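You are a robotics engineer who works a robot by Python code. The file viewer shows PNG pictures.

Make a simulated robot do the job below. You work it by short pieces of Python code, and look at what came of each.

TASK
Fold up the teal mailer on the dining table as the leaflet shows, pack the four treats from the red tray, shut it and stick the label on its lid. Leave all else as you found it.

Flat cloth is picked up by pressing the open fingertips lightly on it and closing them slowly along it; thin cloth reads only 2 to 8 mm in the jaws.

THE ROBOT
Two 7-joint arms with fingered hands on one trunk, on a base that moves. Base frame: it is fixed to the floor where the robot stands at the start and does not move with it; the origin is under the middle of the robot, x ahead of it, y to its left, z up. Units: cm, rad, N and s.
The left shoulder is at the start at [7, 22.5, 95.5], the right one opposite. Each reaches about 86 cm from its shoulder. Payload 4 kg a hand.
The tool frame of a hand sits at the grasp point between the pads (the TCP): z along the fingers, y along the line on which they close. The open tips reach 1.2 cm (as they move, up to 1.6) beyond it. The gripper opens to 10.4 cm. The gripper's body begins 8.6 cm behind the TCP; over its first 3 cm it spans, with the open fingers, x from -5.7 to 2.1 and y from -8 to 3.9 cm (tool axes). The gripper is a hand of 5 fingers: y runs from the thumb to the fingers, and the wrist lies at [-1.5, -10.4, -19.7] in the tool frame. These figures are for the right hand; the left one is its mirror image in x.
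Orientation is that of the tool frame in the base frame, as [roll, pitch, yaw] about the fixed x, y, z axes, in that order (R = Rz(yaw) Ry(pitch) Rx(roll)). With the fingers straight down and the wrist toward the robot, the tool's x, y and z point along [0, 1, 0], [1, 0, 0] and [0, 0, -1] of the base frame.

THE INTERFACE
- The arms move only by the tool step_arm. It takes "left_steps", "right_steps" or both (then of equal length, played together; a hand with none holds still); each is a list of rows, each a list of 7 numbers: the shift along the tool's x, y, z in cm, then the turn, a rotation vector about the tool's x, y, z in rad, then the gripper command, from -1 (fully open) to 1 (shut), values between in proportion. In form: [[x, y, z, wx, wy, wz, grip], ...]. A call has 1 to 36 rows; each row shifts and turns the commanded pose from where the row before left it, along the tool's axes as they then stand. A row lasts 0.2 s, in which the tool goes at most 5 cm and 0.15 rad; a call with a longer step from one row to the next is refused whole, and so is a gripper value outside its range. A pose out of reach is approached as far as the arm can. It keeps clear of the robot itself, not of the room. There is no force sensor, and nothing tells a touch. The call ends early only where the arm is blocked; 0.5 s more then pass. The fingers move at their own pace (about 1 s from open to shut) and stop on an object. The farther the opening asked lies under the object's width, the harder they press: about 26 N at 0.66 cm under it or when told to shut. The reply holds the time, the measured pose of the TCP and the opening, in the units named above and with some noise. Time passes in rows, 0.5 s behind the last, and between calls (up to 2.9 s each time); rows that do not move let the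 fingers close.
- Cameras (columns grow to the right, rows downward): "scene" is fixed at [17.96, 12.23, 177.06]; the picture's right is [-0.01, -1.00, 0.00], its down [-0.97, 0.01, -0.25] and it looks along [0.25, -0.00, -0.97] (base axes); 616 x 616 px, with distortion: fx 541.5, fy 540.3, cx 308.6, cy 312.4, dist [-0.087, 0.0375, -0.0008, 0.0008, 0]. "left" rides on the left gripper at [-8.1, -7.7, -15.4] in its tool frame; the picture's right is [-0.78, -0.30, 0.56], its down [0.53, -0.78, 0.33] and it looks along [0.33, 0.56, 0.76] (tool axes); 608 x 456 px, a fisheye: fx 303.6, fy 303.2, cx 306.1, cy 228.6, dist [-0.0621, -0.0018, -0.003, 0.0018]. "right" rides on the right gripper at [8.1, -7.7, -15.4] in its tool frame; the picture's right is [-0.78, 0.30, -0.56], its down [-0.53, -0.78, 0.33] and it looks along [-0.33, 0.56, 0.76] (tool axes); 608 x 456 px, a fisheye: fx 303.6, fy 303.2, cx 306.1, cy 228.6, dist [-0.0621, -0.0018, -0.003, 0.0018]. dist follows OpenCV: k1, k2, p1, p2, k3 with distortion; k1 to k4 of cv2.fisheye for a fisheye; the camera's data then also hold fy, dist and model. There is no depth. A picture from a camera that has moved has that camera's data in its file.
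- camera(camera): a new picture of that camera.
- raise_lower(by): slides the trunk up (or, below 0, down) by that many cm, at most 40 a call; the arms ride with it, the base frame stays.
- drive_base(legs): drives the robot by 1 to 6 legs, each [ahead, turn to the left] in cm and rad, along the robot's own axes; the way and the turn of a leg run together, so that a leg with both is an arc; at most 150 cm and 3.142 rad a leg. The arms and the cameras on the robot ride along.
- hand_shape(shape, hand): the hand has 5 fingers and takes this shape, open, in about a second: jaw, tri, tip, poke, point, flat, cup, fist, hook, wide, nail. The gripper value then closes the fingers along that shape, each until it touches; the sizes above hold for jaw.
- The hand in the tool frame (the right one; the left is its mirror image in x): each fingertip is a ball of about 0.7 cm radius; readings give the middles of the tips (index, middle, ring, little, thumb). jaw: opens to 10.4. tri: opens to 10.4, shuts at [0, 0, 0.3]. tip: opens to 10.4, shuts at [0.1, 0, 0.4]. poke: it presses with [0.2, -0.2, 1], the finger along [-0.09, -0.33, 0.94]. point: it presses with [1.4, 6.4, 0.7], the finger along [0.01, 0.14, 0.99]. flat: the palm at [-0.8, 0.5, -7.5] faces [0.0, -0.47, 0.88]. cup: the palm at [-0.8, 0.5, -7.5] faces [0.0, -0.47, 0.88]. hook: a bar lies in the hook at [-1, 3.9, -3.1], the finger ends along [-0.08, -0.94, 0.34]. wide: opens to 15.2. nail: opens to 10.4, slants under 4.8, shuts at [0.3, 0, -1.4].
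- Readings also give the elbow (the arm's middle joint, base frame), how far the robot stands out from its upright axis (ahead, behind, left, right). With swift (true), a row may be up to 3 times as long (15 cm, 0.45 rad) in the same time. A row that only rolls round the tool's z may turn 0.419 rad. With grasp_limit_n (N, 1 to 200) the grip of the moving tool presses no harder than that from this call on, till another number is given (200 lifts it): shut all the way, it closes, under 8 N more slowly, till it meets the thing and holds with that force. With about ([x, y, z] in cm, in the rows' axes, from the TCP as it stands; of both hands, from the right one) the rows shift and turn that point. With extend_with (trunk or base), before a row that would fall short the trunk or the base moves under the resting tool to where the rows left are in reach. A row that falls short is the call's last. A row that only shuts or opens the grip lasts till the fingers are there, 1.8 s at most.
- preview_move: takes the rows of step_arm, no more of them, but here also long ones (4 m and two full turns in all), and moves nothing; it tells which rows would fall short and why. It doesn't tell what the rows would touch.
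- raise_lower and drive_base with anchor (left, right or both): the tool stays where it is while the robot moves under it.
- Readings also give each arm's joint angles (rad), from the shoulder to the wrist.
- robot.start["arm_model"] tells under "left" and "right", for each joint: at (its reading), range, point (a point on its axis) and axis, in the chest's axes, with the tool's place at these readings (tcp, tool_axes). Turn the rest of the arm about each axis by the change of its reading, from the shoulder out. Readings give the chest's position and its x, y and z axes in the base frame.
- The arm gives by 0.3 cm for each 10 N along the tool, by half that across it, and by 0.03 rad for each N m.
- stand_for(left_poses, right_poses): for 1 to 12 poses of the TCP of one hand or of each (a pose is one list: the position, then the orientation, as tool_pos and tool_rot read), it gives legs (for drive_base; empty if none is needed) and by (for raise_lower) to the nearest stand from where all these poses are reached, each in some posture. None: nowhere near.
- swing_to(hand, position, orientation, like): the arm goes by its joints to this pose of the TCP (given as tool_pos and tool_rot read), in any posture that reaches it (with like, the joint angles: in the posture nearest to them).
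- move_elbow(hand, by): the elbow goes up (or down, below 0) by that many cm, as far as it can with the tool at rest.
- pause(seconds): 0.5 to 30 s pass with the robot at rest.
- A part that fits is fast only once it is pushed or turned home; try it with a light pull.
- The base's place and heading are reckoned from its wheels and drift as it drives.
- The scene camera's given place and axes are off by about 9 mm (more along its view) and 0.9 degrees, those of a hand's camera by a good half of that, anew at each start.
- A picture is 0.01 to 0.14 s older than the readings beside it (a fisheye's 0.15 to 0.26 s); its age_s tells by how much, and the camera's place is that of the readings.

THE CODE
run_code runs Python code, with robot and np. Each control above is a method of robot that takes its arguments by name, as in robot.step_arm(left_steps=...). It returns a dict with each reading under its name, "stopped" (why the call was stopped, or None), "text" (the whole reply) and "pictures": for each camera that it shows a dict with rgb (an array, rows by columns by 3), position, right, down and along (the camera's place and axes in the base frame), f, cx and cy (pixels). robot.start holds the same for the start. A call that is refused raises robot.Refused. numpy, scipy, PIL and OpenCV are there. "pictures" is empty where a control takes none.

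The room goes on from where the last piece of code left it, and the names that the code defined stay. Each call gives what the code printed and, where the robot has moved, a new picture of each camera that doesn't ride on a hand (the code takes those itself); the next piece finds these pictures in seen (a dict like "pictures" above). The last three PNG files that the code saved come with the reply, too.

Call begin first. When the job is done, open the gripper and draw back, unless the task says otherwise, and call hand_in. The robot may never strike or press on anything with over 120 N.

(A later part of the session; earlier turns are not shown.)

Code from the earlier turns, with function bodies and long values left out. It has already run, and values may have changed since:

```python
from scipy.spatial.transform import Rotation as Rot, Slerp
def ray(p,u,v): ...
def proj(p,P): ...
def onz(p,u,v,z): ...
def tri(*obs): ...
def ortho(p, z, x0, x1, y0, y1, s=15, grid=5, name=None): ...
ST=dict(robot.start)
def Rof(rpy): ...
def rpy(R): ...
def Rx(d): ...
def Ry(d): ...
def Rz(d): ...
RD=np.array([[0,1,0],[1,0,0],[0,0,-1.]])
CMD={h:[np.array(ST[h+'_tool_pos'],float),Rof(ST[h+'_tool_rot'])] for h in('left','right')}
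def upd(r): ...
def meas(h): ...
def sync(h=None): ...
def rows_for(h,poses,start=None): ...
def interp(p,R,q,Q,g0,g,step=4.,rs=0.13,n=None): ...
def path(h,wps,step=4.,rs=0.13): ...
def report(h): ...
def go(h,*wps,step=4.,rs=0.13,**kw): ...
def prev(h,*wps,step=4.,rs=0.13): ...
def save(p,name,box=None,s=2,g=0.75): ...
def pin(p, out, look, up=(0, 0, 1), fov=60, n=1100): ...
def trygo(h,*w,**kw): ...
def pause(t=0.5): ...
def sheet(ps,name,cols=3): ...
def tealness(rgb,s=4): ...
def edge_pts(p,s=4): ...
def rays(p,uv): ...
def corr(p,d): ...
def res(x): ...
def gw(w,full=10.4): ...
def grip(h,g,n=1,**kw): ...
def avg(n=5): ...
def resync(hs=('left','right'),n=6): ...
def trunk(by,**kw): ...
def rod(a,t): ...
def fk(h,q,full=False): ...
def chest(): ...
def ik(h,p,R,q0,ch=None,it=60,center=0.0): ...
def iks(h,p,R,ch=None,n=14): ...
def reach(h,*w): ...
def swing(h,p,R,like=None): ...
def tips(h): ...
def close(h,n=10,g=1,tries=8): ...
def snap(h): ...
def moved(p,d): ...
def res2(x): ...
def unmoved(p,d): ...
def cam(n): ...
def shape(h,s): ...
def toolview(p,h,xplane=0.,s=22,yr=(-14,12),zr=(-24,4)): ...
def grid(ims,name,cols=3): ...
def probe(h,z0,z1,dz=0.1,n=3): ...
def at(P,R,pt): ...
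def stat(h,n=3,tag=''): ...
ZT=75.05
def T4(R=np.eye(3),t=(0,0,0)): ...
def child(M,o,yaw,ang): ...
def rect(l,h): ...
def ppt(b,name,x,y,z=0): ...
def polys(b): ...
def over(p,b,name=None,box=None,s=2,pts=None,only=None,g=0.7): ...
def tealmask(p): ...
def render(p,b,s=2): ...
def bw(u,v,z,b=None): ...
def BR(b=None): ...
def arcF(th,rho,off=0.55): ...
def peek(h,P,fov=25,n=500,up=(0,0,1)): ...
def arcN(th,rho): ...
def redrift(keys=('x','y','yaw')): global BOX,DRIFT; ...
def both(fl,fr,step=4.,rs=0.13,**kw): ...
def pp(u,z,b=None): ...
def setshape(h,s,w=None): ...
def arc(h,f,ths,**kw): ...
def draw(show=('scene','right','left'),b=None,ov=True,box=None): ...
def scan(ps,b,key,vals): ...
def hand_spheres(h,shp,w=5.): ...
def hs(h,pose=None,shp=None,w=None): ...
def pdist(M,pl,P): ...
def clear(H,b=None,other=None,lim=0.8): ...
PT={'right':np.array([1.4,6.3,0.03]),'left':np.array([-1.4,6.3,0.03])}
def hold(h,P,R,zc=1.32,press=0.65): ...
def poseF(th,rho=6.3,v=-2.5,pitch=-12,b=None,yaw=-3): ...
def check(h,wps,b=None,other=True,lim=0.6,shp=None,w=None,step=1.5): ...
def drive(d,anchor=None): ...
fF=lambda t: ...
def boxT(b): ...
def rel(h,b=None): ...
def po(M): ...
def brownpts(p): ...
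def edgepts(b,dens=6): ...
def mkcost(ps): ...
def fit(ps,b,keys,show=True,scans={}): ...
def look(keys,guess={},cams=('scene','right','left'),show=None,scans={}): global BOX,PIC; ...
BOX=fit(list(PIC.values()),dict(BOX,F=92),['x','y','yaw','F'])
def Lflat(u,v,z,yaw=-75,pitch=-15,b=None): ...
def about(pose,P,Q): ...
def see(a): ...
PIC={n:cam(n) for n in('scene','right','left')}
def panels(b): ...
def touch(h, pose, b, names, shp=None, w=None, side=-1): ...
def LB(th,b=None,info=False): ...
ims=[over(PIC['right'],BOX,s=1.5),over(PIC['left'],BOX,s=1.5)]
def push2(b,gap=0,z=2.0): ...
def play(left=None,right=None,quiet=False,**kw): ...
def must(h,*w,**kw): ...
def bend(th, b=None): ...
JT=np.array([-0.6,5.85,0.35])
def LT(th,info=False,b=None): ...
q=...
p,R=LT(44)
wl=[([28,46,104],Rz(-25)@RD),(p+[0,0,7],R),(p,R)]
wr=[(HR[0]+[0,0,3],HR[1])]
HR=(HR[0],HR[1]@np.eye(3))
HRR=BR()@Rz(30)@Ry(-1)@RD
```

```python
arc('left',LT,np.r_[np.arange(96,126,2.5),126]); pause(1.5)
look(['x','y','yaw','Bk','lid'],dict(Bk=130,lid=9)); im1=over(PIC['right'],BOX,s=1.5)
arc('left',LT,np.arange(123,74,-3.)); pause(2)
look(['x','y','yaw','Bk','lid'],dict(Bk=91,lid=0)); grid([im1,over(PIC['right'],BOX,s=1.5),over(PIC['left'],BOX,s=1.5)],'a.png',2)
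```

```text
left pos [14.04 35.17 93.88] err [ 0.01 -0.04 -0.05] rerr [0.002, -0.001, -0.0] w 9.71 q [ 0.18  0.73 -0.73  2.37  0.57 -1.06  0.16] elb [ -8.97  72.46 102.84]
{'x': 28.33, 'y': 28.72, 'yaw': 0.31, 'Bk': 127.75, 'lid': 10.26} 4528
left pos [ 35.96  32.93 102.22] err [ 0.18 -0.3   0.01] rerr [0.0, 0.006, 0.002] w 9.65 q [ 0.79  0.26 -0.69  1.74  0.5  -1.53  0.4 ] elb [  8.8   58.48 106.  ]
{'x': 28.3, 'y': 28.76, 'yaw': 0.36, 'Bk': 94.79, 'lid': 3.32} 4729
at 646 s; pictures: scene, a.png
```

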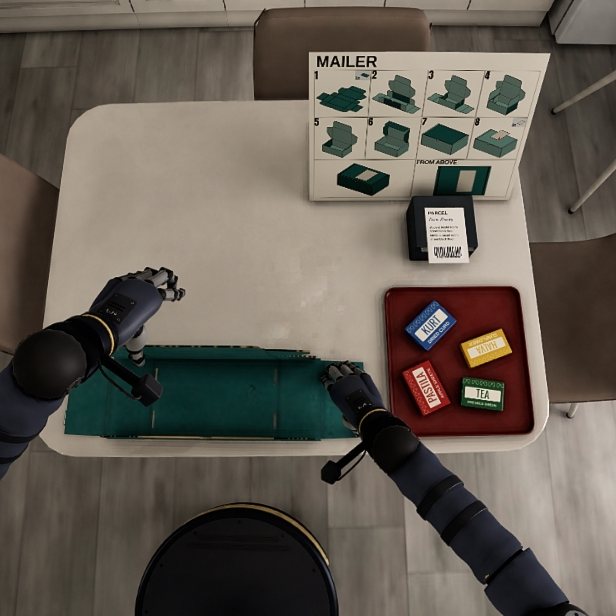

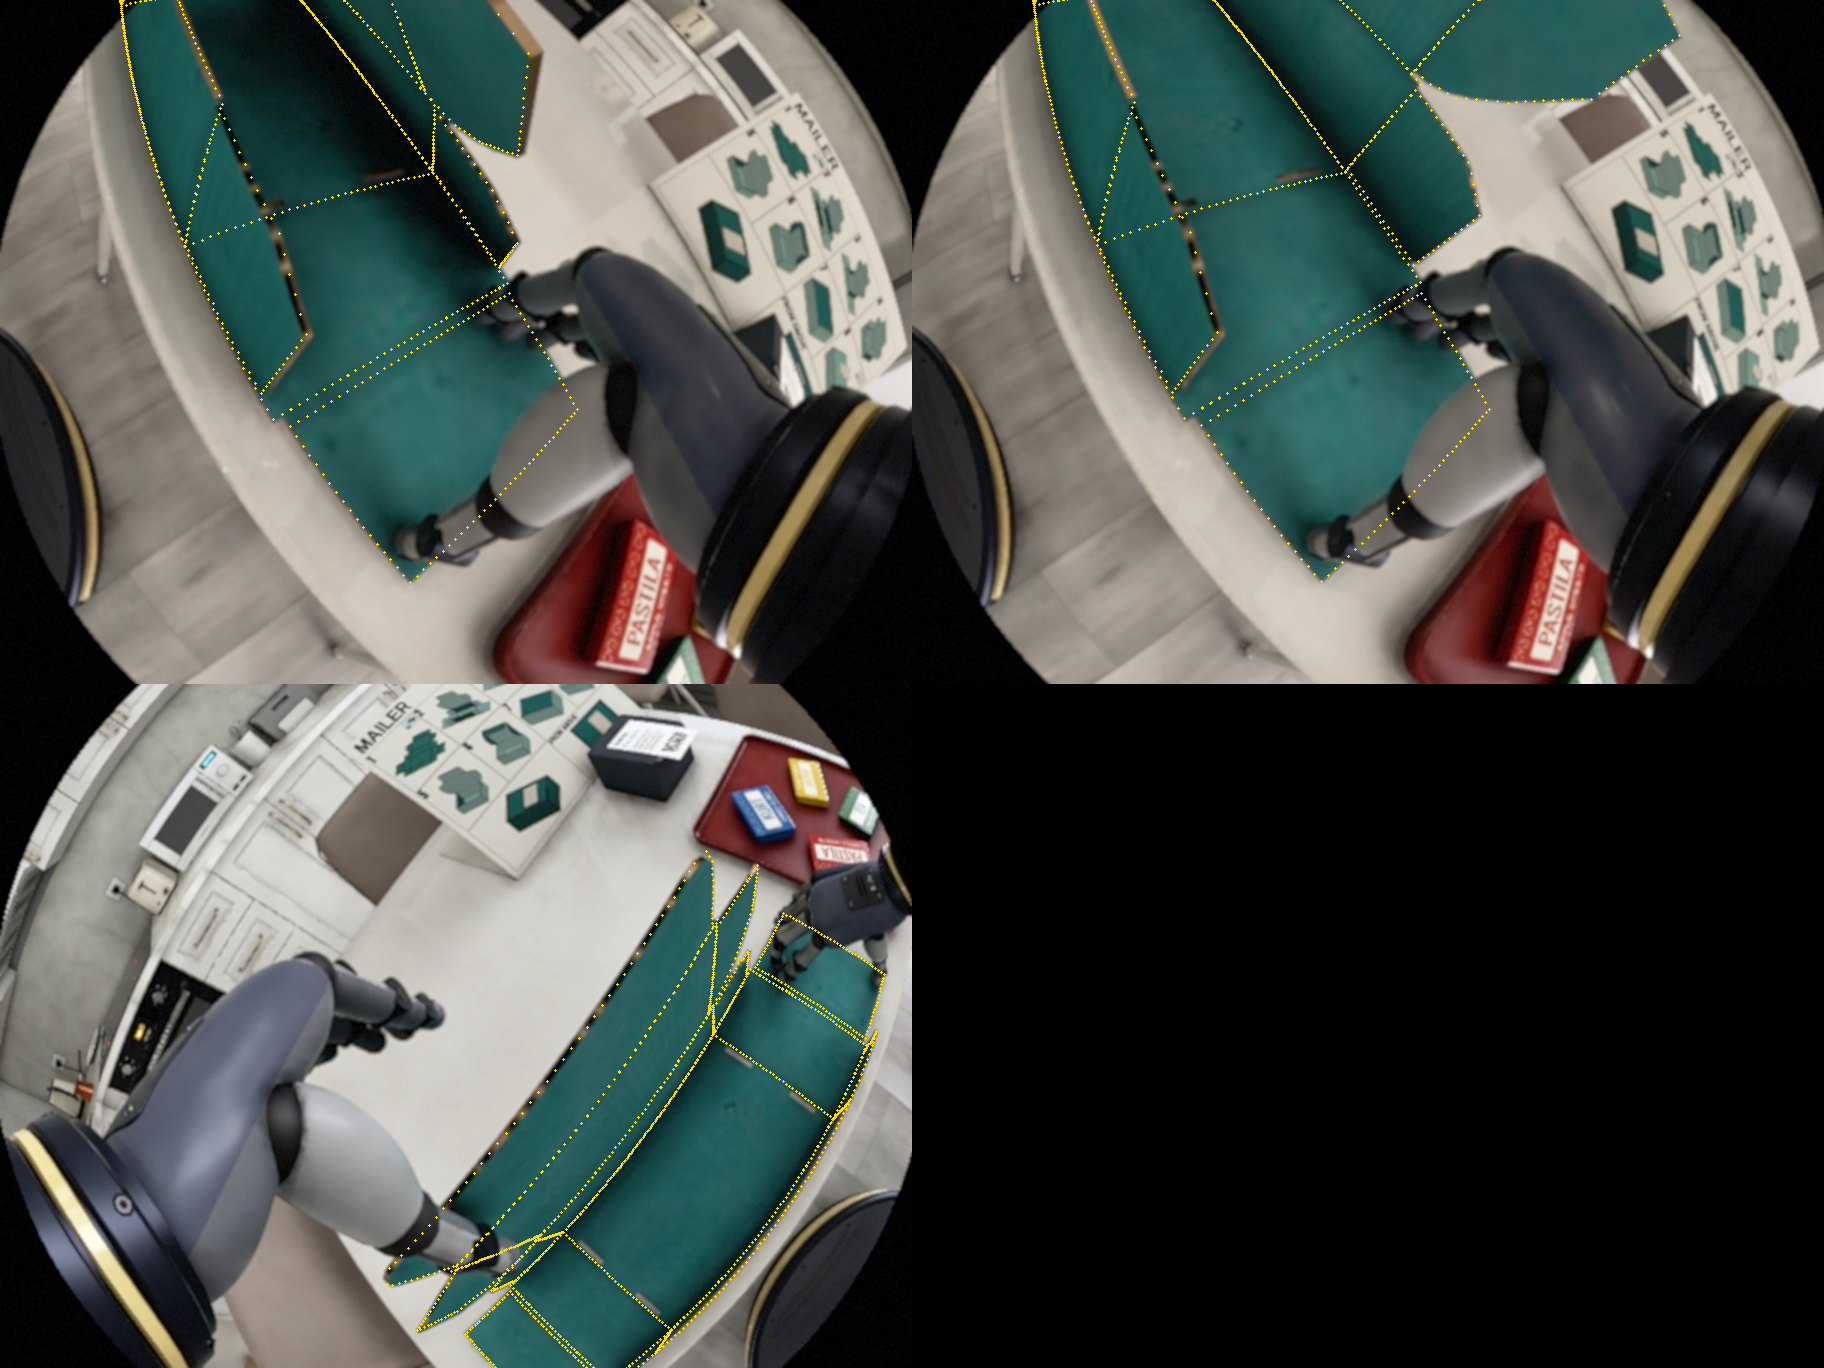

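```python
go('left',(CMD['left'][0]+[0,0,6],None),step=2,quiet=True); must('left',([26,52,104],Rz(-45)@RD),quiet=True)
go('right',(CMD['right'][0]+[0,0,4],None),step=1.5,quiet=True); must('right',([24,2,88],Rz(50)@RD),quiet=True)
setshape('right','point'); must('left',([26,50,92],Rz(-55)@RD),quiet=True)
look(['x','y','yaw','Bk','lid','F','dL'],show=('left','right'))
SG={'left':1,'right':-1}
def HP(h,yaw,pitch=0,roll=0,b=None):   # yaw>0 turns the fingers toward the box's middle; roll>0 lifts the thumb side
    s=SG[h]; return BR(b)@Rz(-s*yaw)@Rx(-s*roll)@Ry(pitch)@RD
def earpose(h,e,psi,b=None):
    b=dict(b or BOX); b[e]=psi; s=(1 if e in('eFL','eBR') else -1); f=lambda *x: np.interp(psi,[-15,45,90,130],x)
    if e[1]=='F': R=HP(h,f(45,60,75,85),-15,0,b); hz=f(3.5,4,4.8,5)
    else: R=HP(h,f(100,100,88,75),f(-22,-22,-20,-20),0,b); hz=f(3.5,4,4.8,5)
    return (at(ppt(b,e,5.5,s*hz,-0.8),R,PT[h]),R),b
HL=(bw(-1.5,1.5,1.25),HP('left',70))
print('hold',clear(hs('left',HL,'jaw',10.3),lim=1.5))
for e,b0 in(('eBR',BOX),('eFR',dict(BOX,eBR=88))):
  for psi in (-12,0,30,60,90,110,128):
    ps,b=earpose('right',e,psi,b0); b[e]=max(psi,0); print(e,psi,clear(hs('right',ps),b,hs('left',HL,'jaw',10.3),lim=1.0))
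```

```text
right point 0.0 [[1.36, 6.26, 0.1], [-0.99, -0.73, -5.15], [-2.49, -1.04, -5.85], [-3.67, -1.01, -5.99], [1.84, 3.31, -2.58]] None
right 0.0 [[1.33, 6.0, 0.28], [-1.02, -0.69, -5.65], [-2.52, -1.05, -6.18], [-3.66, -1.07, -6.76], [1.7, 3.17, -2.77]]
{'x': 28.35, 'y': 28.82, 'yaw': 0.29, 'Bk': 94.5, 'lid': 3.25, 'F': 90.85, 'dL': 5.82} 3841
hold {'base:mid': 0.0, 'base:index': 0.0, 'base:thumb': 0.1, 'base:ring': 0.4, 'Bk:little': 1.5}
eBR -12 {}
eBR 0 {'eBR:index': 0.1}
eBR 30 {'eBR:index': 0.0}
eBR 60 {'eBR:index': 0.1}
eBR 90 {'eBR:index': 0.1}
eBR 110 {'eBR:index': 0.1, 'dR:palm': 0.6, 'dR:ring': 1.0}
eBR 128 {'eBR:index': 0.0, 'dR:palm': -0.4, 'dR:little': -0.0, 'dR:ring': 0.6}
eFR -12 {}
eFR 0 {'eFR:index': 0.0}
eFR 30 {'eFR:index': 0.1}
eFR 60 {'eFR:index': 0.1}
eFR 90 {'eFR:index': 0.0}
eFR 110 {'eFR:index': 0.0}
eFR 128 {'eFR:index': 0.1}
at 659 s; pictures: scene, a.png, b.png
```

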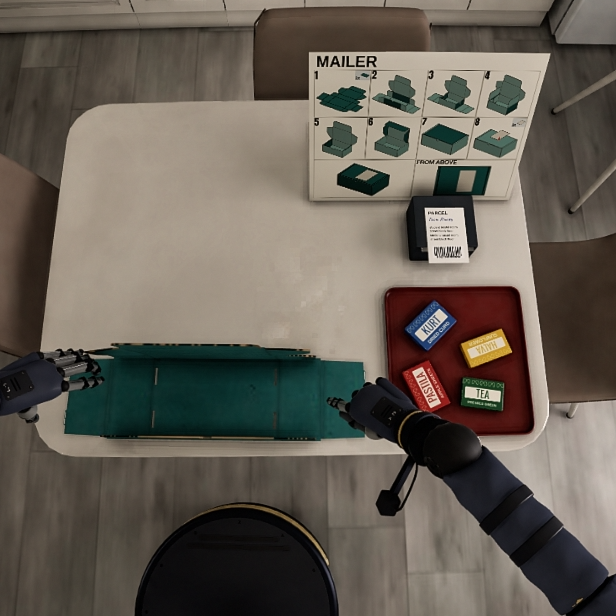

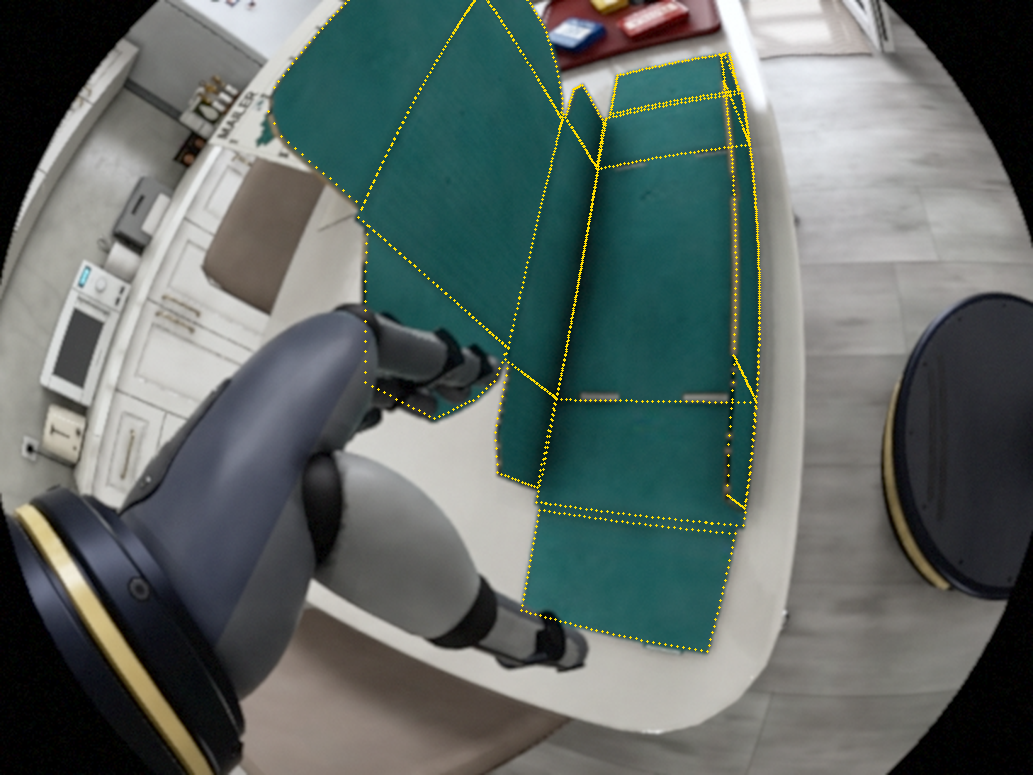

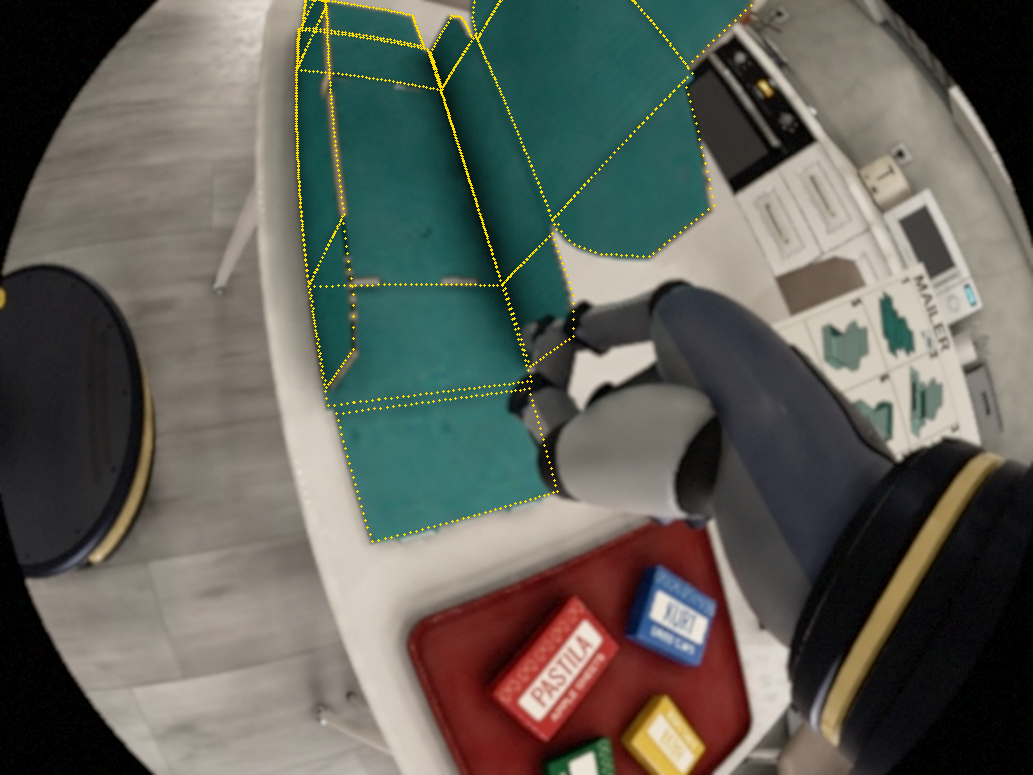

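```python
def earpose(h,e,psi,b=None):
    b=dict(b or BOX); b[e]=psi; s=(1 if e in('eFL','eBR') else -1); f=lambda *x: np.interp(psi,[-15,45,90,130],x)
    if e[1]=='F': R=HP(h,f(45,60,75,85),-15,0,b); hz=f(3.5,4,4.8,5)
    else: R=HP(h,f(95,95,80,60),f(-20,-22,-22,-27),0,b); hz=f(3.5,4,4.6,4.6)
    return (at(ppt(b,e,5.5,s*hz,-0.8),R,PT[h]),R),b
drive(5,'both'); trunk(-9,anchor='both')
look(['x','y','yaw','Bk'])
HL=(bw(-1.5,1.5,1.25),HP('left',70))
wl=[(HL[0]+[-2,8,12],HL[1]),(HL[0]+[0,0,4],HL[1])]; print(check('left',wl),reach('left',*wl,HL))
for psi in (-12,0,30,60,90,110,128):
    ps,b=earpose('right','eBR',psi); b['eBR']=max(psi,0); print(psi,clear(hs('right',ps),b,hs('left',HL,'jaw',10.3),lim=1.0))
p,R=earpose('right','eBR',-12)[0]; wr=[(p+[0,-6,3],R),(p,R)]
print(check('right',wr),reach('right',*wr,*[earpose('right','eBR',t)[0] for t in (0,30,60,90,128)]))
```

```text
drive None [-17.21, 29.36, -0.01]
left bias [ 0.13 -0.14  0.09]
right bias [-0.09 -0.06 -0.07]
left bias [ 0.02 -0.02  0.01]
right bias [ 0.   -0.01 -0.01]
chest [-17.38, 29.05, 118.54]
{'x': 28.3, 'y': 28.86, 'yaw': 0.28, 'Bk': 94.44} 3799
{'dL:little': -0.7, 'dL:ring': 0.5} (True, 'every row is in reach')
-12 {}
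0 {'eBR:index': 0.1}
30 {'eBR:index': 0.0}
60 {'eBR:index': 0.1}
90 {'eBR:index': 0.0}
110 {'eBR:index': 0.0}
128 {'eBR:index': 0.0}
{} (True, 'every row is in reach')
at 674 s; pictures: scene
```

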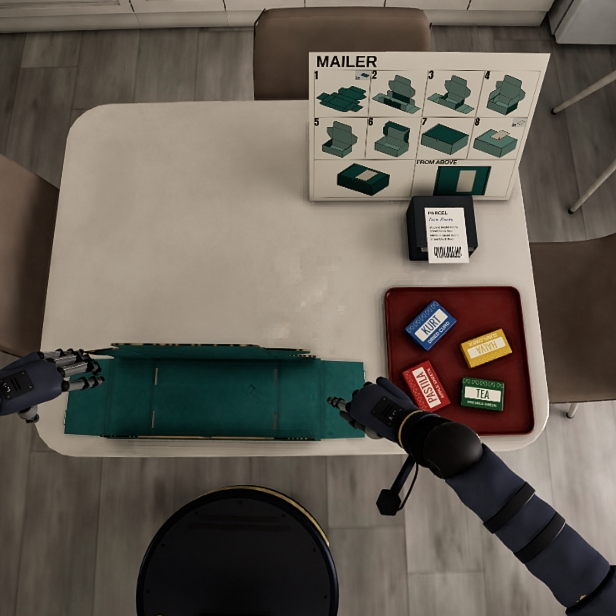

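```python
def safe(h,*w,allow=(),lim=0.35,b=None,shp=None,wd=None,**kw):
    c_={k:v for k,v in check(h,w,b,lim=lim,shp=shp,w=wd).items() if not any(k.startswith(a) for a in allow) and (not k.startswith('HAND') or v<1.0)}
    if c_: raise RuntimeError('clearance %s'%c_)
    return must(h,*w,**kw)
safe('left',([22.5,50,91],HL[1]),(HL[0]+[-2,8,12],HL[1]),(HL[0]+[0,0,4],HL[1]),step=3,quiet=True)
hold('left',*HL,zc=1.22,press=0.7)
safe('right',*wr,step=3); resync(['right'],n=3)
Be=dict(BOX); fE=lambda t: earpose('right','eBR',t,Be)[0]
arc('right',fE,np.arange(-8,91,5.)); look(['x','y','yaw','Bk','eBR'],dict(eBR=85)); ims=[over(PIC['right'],BOX,s=1.5),over(PIC['left'],BOX,s=1.5)]
grid(ims,'a.png',2)
```

```text
Traceback (most recent call last):
  File "code82", line 6, in <module>
    safe('left',([22.5,50,91],HL[1]),(HL[0]+[-2,8,12],HL[1]),(HL[0]+[0,0,4],HL[1]),step=3,quiet=True)
    ~~~~^^^^^^^^^^^^^^^^^^^^^^^^^^^^^^^^^^^^^^^^^^^^^^^^^^^^^^^^^^^^^^^^^^^^^^^^^^^^^^^^^^^^^^^^^^^^^
  File "code82", line 4, in safe
    if c_: raise RuntimeError('clearance %s'%c_)
           ^^^^^^^^^^^^^^^^^^^^^^^^^^^^^^^^^^^^^
RuntimeError: clearance {'dL:little': 0.1}
at 674 s; pictures: none, as the robot has not moved
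```

```python
safe('left',([21,50,91],HP('left',60)),(HL[0]+[-3.5,4,11],HP('left',65)),(HL[0]+[0,0,4],HL[1]),step=3,quiet=True)
hold('left',*HL,zc=1.22,press=0.7)
safe('right',*wr,step=3); resync(['right'],n=3)
Be=dict(BOX); fE=lambda t: earpose('right','eBR',t,Be)[0]
arc('right',fE,np.arange(-8,91,5.)); look(['x','y','yaw','Bk','eBR'],dict(eBR=85)); ims=[over(PIC['right'],BOX,s=1.5),over(PIC['left'],BOX,s=1.5)]
grid(ims,'a.png',2)
```

```text
hold left cmd [26.79 30.35 75.57] d [-0.05 -0.07  0.61] r [-0.02, -0.021, 0.004] idx [-0.67, 5.69, 0.27] th [-0.08, -5.58, 0.24]
right pos [39.57  6.27 76.91] err [-0.08  0.1   0.23] rerr [0.001, -0.005, 0.002] w 0.0 q [ 0.96  0.55 -1.11  0.64  2.17 -1.44 -1.89] elb [ 13.59  -9.18 102.66]
right bias [-0.06  0.12  0.27]
right pos [31.17  9.39 76.94] err [ 0.42 -0.65 -0.  ] rerr [0.006, 0.002, -0.029] w 0.0 q [ 0.64  0.92 -1.05  1.44  2.21 -0.88 -1.55] elb [  2.71 -18.79 102.04]
{'x': 26.65, 'y': 31.0, 'yaw': -10.58, 'Bk': 96.2, 'eBR': 121.37} 6677
at 692 s; pictures: scene, a.png
```

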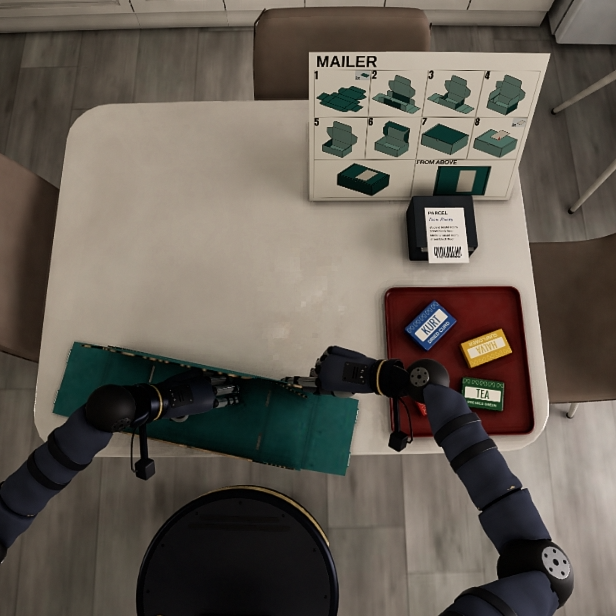

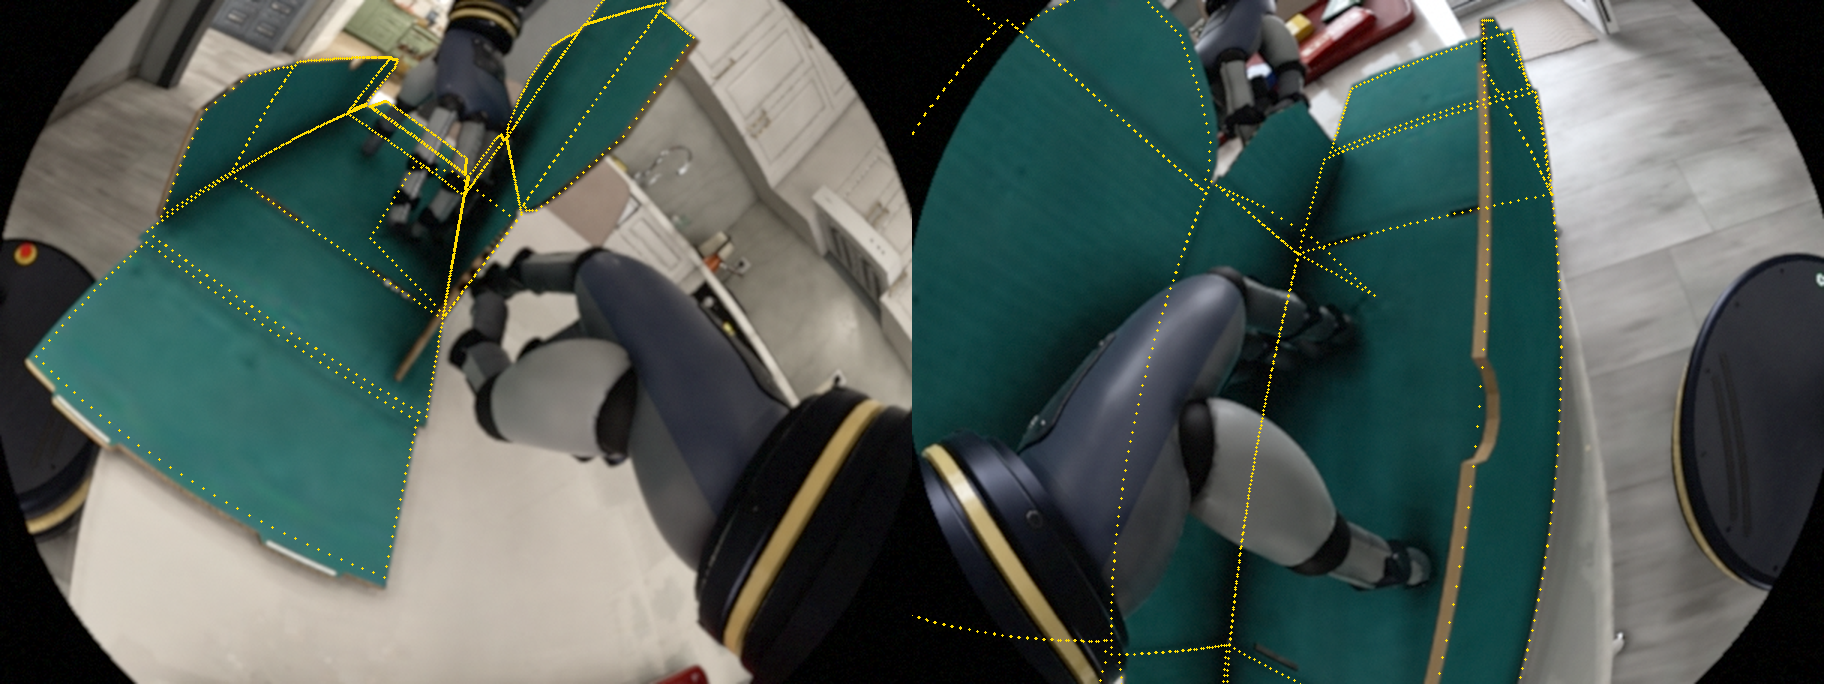

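```python
go('right',(CMD['right'][0]+[1.5,-2,0],None),step=0.7,quiet=True); go('right',(CMD['right'][0]+[1,-5,1],None),step=2); pause(1)
stat('left',n=2)
look(['x','y','yaw','Bk','lid','eBR','F'],dict(eBR=10,Bk=94),show=('scene','right','left'))
```

```text
right pos [33.32  2.92 77.79] err [ 0.07 -0.12 -0.15] rerr [-0.002, 0.001, -0.004] w 0.0 q [ 0.68  0.92 -0.98  1.23  2.26 -1.1  -1.67] elb [  3.51 -18.7  102.45]
 left cmd [26.79 30.35 75.57] d [-0.06 -0.1   0.7 ] r [-0.019, -0.013, -0.01] idx [-0.67, 5.69, 0.27] th [-0.11, -5.67, 0.14]
{'x': 26.75, 'y': 30.7, 'yaw': -13.41, 'Bk': 83.25, 'lid': 4.24, 'eBR': 15.4, 'F': 91.27} 5156
at 700 s; pictures: scene, a.png, b.png, c.png
```

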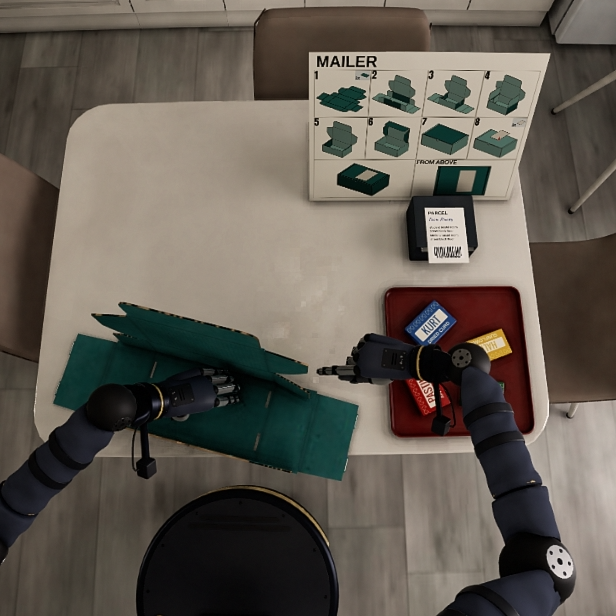

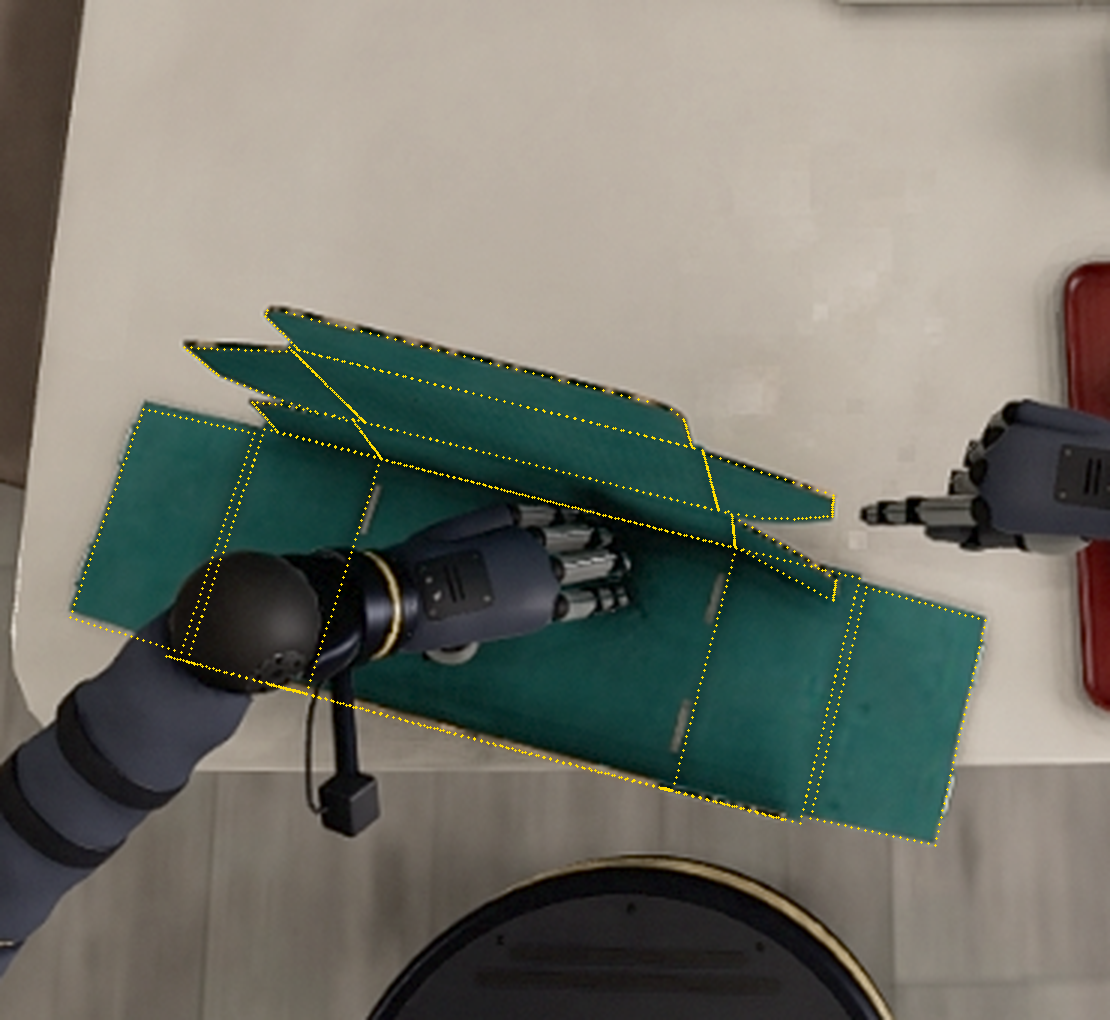

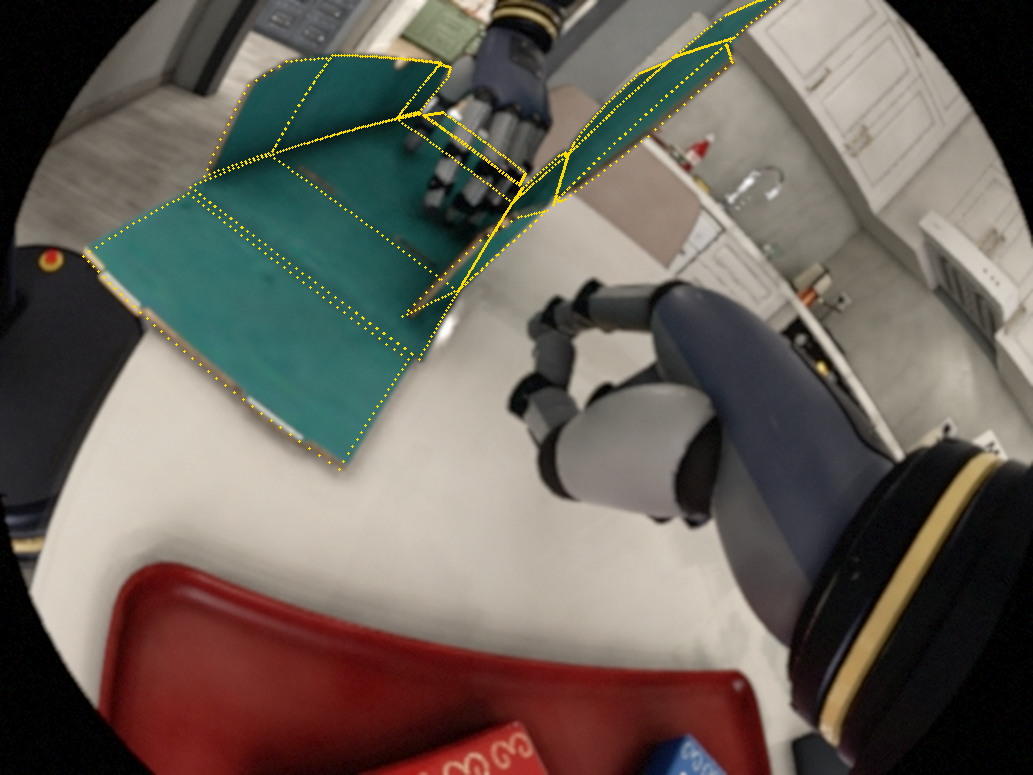

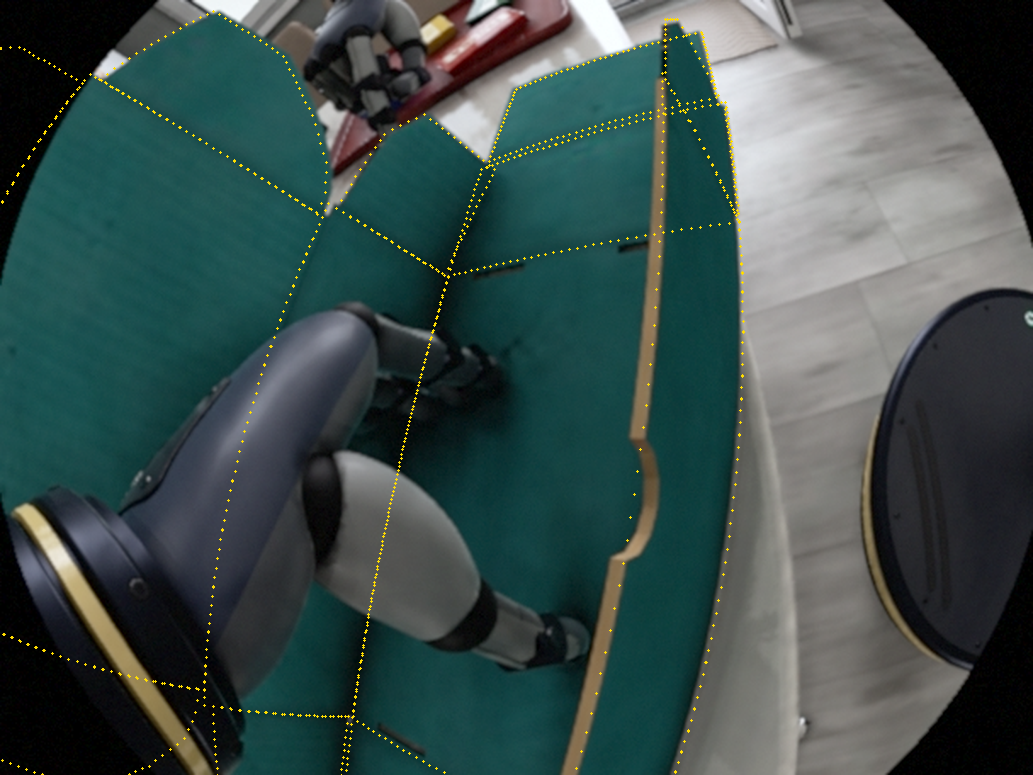

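```python
def hold(h,P,R,zc=1.2,press=0.9,tilt=-2.0):
    P=np.array(P,float); R=R@Rot.from_rotvec([np.radians(-tilt)*TS,0,0]).as_matrix(); P[2]=ZT+zc+0.9; must(h,(P,R),step=3,quiet=True)
    P[2]=ZT+zc-press; go(h,(P,R),step=0.5,quiet=True)
    for _ in range(2):
        a=avg(3)[h]; e=Rot.from_matrix(R.T@a[1]).as_rotvec(); print('hold',h,'d',a[0]-P,'e',np.round(e,3).tolist())
        if abs(e[0])<0.005: break
        R=R@Rot.from_rotvec([e[0],0,0]).as_matrix(); go(h,(P,R),quiet=True)
TS=np.sign(Rot.from_matrix(RD.T@Ry(-2)@RD).as_rotvec()[0]); print(TS)
go('left',(CMD['left'][0]+[0,0,1.5],None),step=0.5,quiet=True)
HL=(bw(-1.8,-0.5,1.25),HP('left',78))
go('left',(HL[0]+[0,0,1.2],HL[1]),step=0.7,rs=0.05,quiet=True); pause(1)
look(['x','y','yaw','Bk','lid','eBR'],dict(Bk=93))
HL=(bw(-1.8,-0.5,1.25),HP('left',78)); print(clear(hs('left',HL),lim=2))
hold('left',*HL)
```

```text
-1.0
{'x': 26.79, 'y': 30.78, 'yaw': -13.72, 'Bk': 83.72, 'lid': 3.61, 'eBR': 15.01} 4840
{'base:thumb': 0.1, 'base:little': 1.6, 'base:mid': -0.0, 'base:ring': 0.4, 'base:index': -0.0}
hold left d [0.04 0.16 0.76] e [0.0, 0.01, -0.002]
at 713 s; pictures: scene
```

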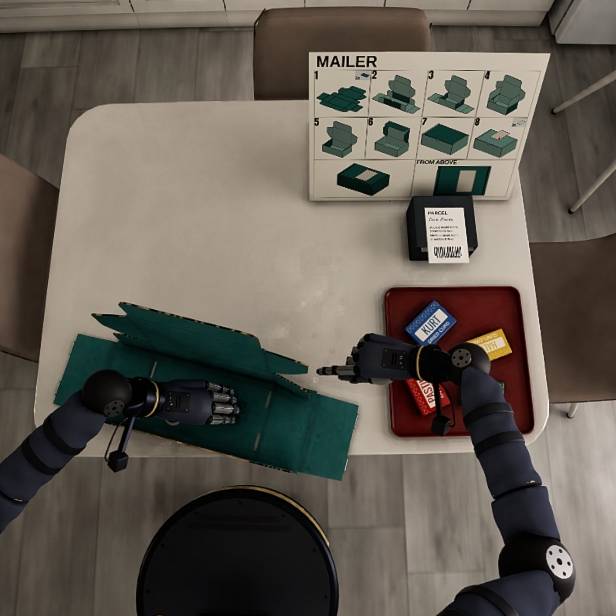

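```python
def earpose(h,e,psi,b=None):
    b=dict(b or BOX); b[e]=psi; s=(1 if e in('eFL','eBR') else -1); f=lambda *x: np.interp(psi,[-15,45,90,130],x)
    if e[1]=='F': R=HP(h,f(45,60,75,85),-15,0,b); hz=f(1.6,1.8,3.5,4.6)
    else: R=HP(h,f(103,98,80,60),f(-16,-18,-22,-27),0,b); hz=f(1.6,1.8,3.2,4.0)
    P=ppt(b,e,5.9,s*3,-0.8); P[2]=ZT+hz
    return (at(P,R,PT[h]),R),b
def dev(h,n=2):
    a=avg(n)[h]; return float(np.linalg.norm(a[0]-CMD[h][0])),np.round(a[0]-CMD[h][0],2).tolist(),np.round(Rot.from_matrix(a[1]@CMD[h][1].T).as_rotvec(),3).tolist()
def boxmoved(b0):
    b=fit([cam('scene')],b0,['x','y','yaw'],show=False); return b,(round(b['x']-b0['x'],2),round(b['y']-b0['y'],2),round(b['yaw']-b0['yaw'],2))
look(['x','y','yaw','Bk']); Be=dict(BOX,Bk=86); fE=lambda t: earpose('right','eBR',t,Be)[0]
for psi in (0,30,60,90,110,128):
    ps,b=earpose('right','eBR',psi,Be); b['eBR']=max(psi,15); print(psi,clear(hs('right',ps),b,hs('left'),lim=1.0))
p,R=fE(-3); safe('right',(p+[0,-3,0.5],R),(p,R),step=2); resync(['right'],n=3)
for a0,a1 in ((0,35),(40,60),(65,90)):
    arc('right',fE,np.arange(a0,a1+1,5.),quiet=True); d=dev('right'); b,m=boxmoved(dict(Be,eBR=a1)); print(a1,d,m)
    if d[0]>0.6 or abs(m[2])>2.5: break
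look(['x','y','yaw','Bk','eBR'],dict(eBR=a1),scans=dict(eBR=np.arange(15,100,5.)),show=('right','left'))
```

```text
{'x': 26.92, 'y': 30.77, 'yaw': -13.59, 'Bk': 84.0} 4916
0 {}
30 {'eBR:index': 0.1, 'sR:index': 0.9}
60 {'eBR:index': 0.1}
90 {'eBR:index': 0.0}
110 {'eBR:index': 0.1}
128 {'eBR:index': 0.1, 'HAND index-ring': 1.5}
right pos [32.85  5.57 74.54] err [ 0.09  0.11 -0.4 ] rerr [-0.004, 0.0, 0.002] w 0.0 q [ 0.74  0.83 -1.08  1.19  2.13 -1.12 -1.67] elb [  5.83 -16.77 102.07]
right bias [ 0.11  0.09 -0.42]
35 (0.3734868830228555, [-0.11, -0.12, 0.34], [-0.002, -0.001, 0.0]) (-1.09, 0.25, 0.33)
60 (0.4297092781645144, [-0.02, -0.19, 0.39], [-0.003, 0.002, -0.003]) (-1.79, 0.38, 0.85)
90 (0.5217239113515467, [0.03, -0.34, 0.4], [0.002, 0.002, -0.002]) (-1.26, 0.46, -0.41)
{'x': 26.9, 'y': 30.65, 'yaw': -13.67, 'Bk': 89.62, 'eBR': 91.88} 4837
at 735 s; pictures: scene, a.png, b.png
```

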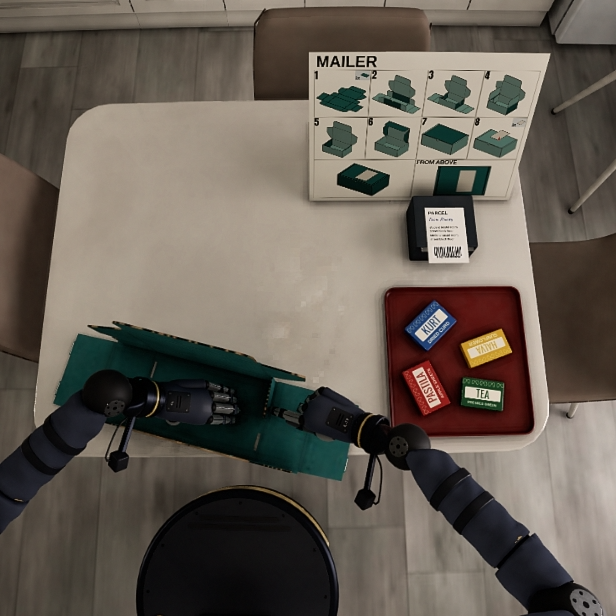

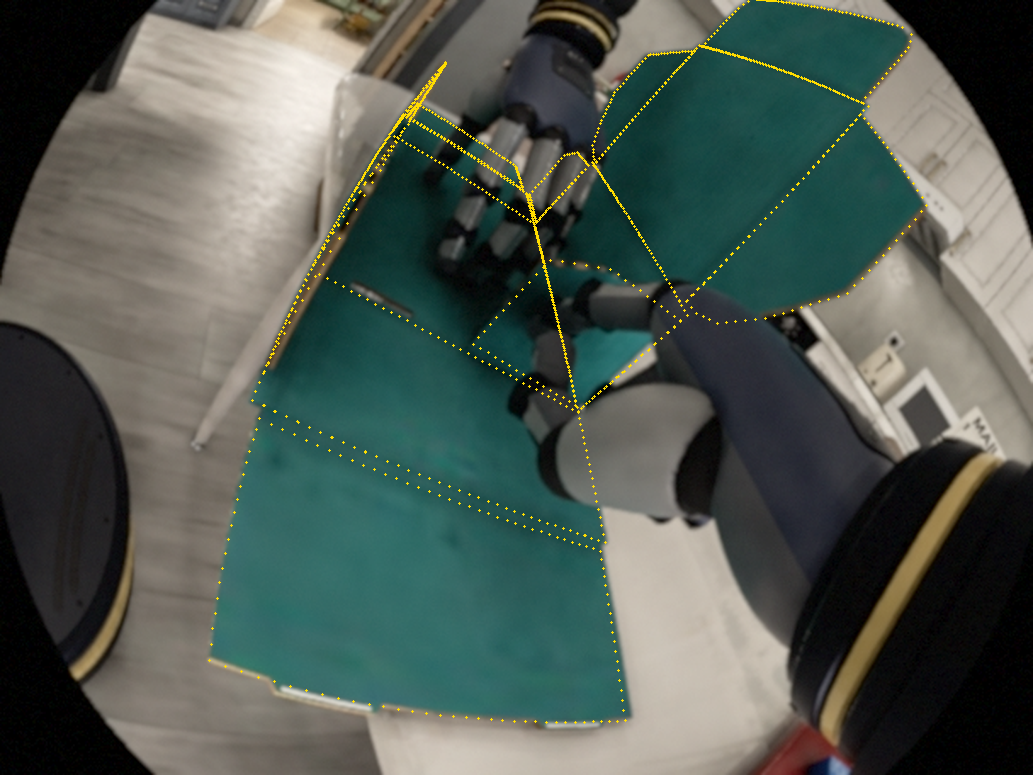

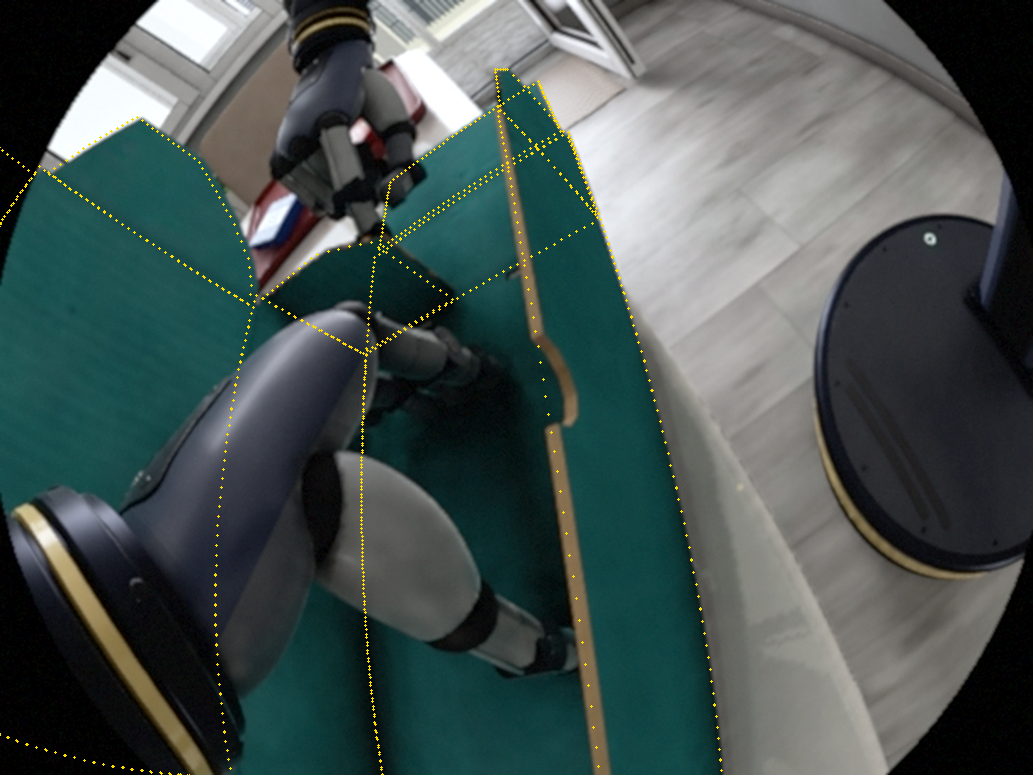

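```python
Be=dict(BOX); CMD['right'][0]=CMD['right'][0]+[0,0,0.35]
for t in (115,120,125,130): print(t,{k:v for k,v in clear(hs('left'),dict(Be,eBR=t),lim=1.5).items() if k[0]=='e'})
arc('right',fE,np.r_[np.arange(92,121,4.),123],quiet=True); print(dev('right'))
look(['x','y','yaw','Bk','eBR'],dict(eBR=123)); ims=[over(PIC['right'],BOX,s=1.5),over(PIC['left'],BOX,s=1.5)]
arc('right',fE,np.arange(120,59,-4.),quiet=True); pause(1)
look(['x','y','yaw','Bk','eBR'],dict(eBR=88),scans=dict(eBR=np.arange(65,110,4.))); grid(ims+[over(PIC['right'],BOX,s=1.5),over(PIC['left'],BOX,s=1.5)],'a.png',2)
```

```text
115 {}
120 {'eBR:mid': 1.5}
125 {'eBR:mid': 1.2, 'eBR:ring': 1.0}
130 {'eBR:mid': 1.3, 'eBR:little': 1.2, 'eBR:ring': 0.5}
(0.20767526374556805, [0.01, -0.21, 0.03], [0.001, -0.002, -0.003])
{'x': 26.79, 'y': 30.6, 'yaw': -13.55, 'Bk': 86.71, 'eBR': 127.63} 5226
{'x': 26.88, 'y': 30.7, 'yaw': -13.58, 'Bk': 86.76, 'eBR': 92.52} 4798
at 748 s; pictures: scene, a.png
```

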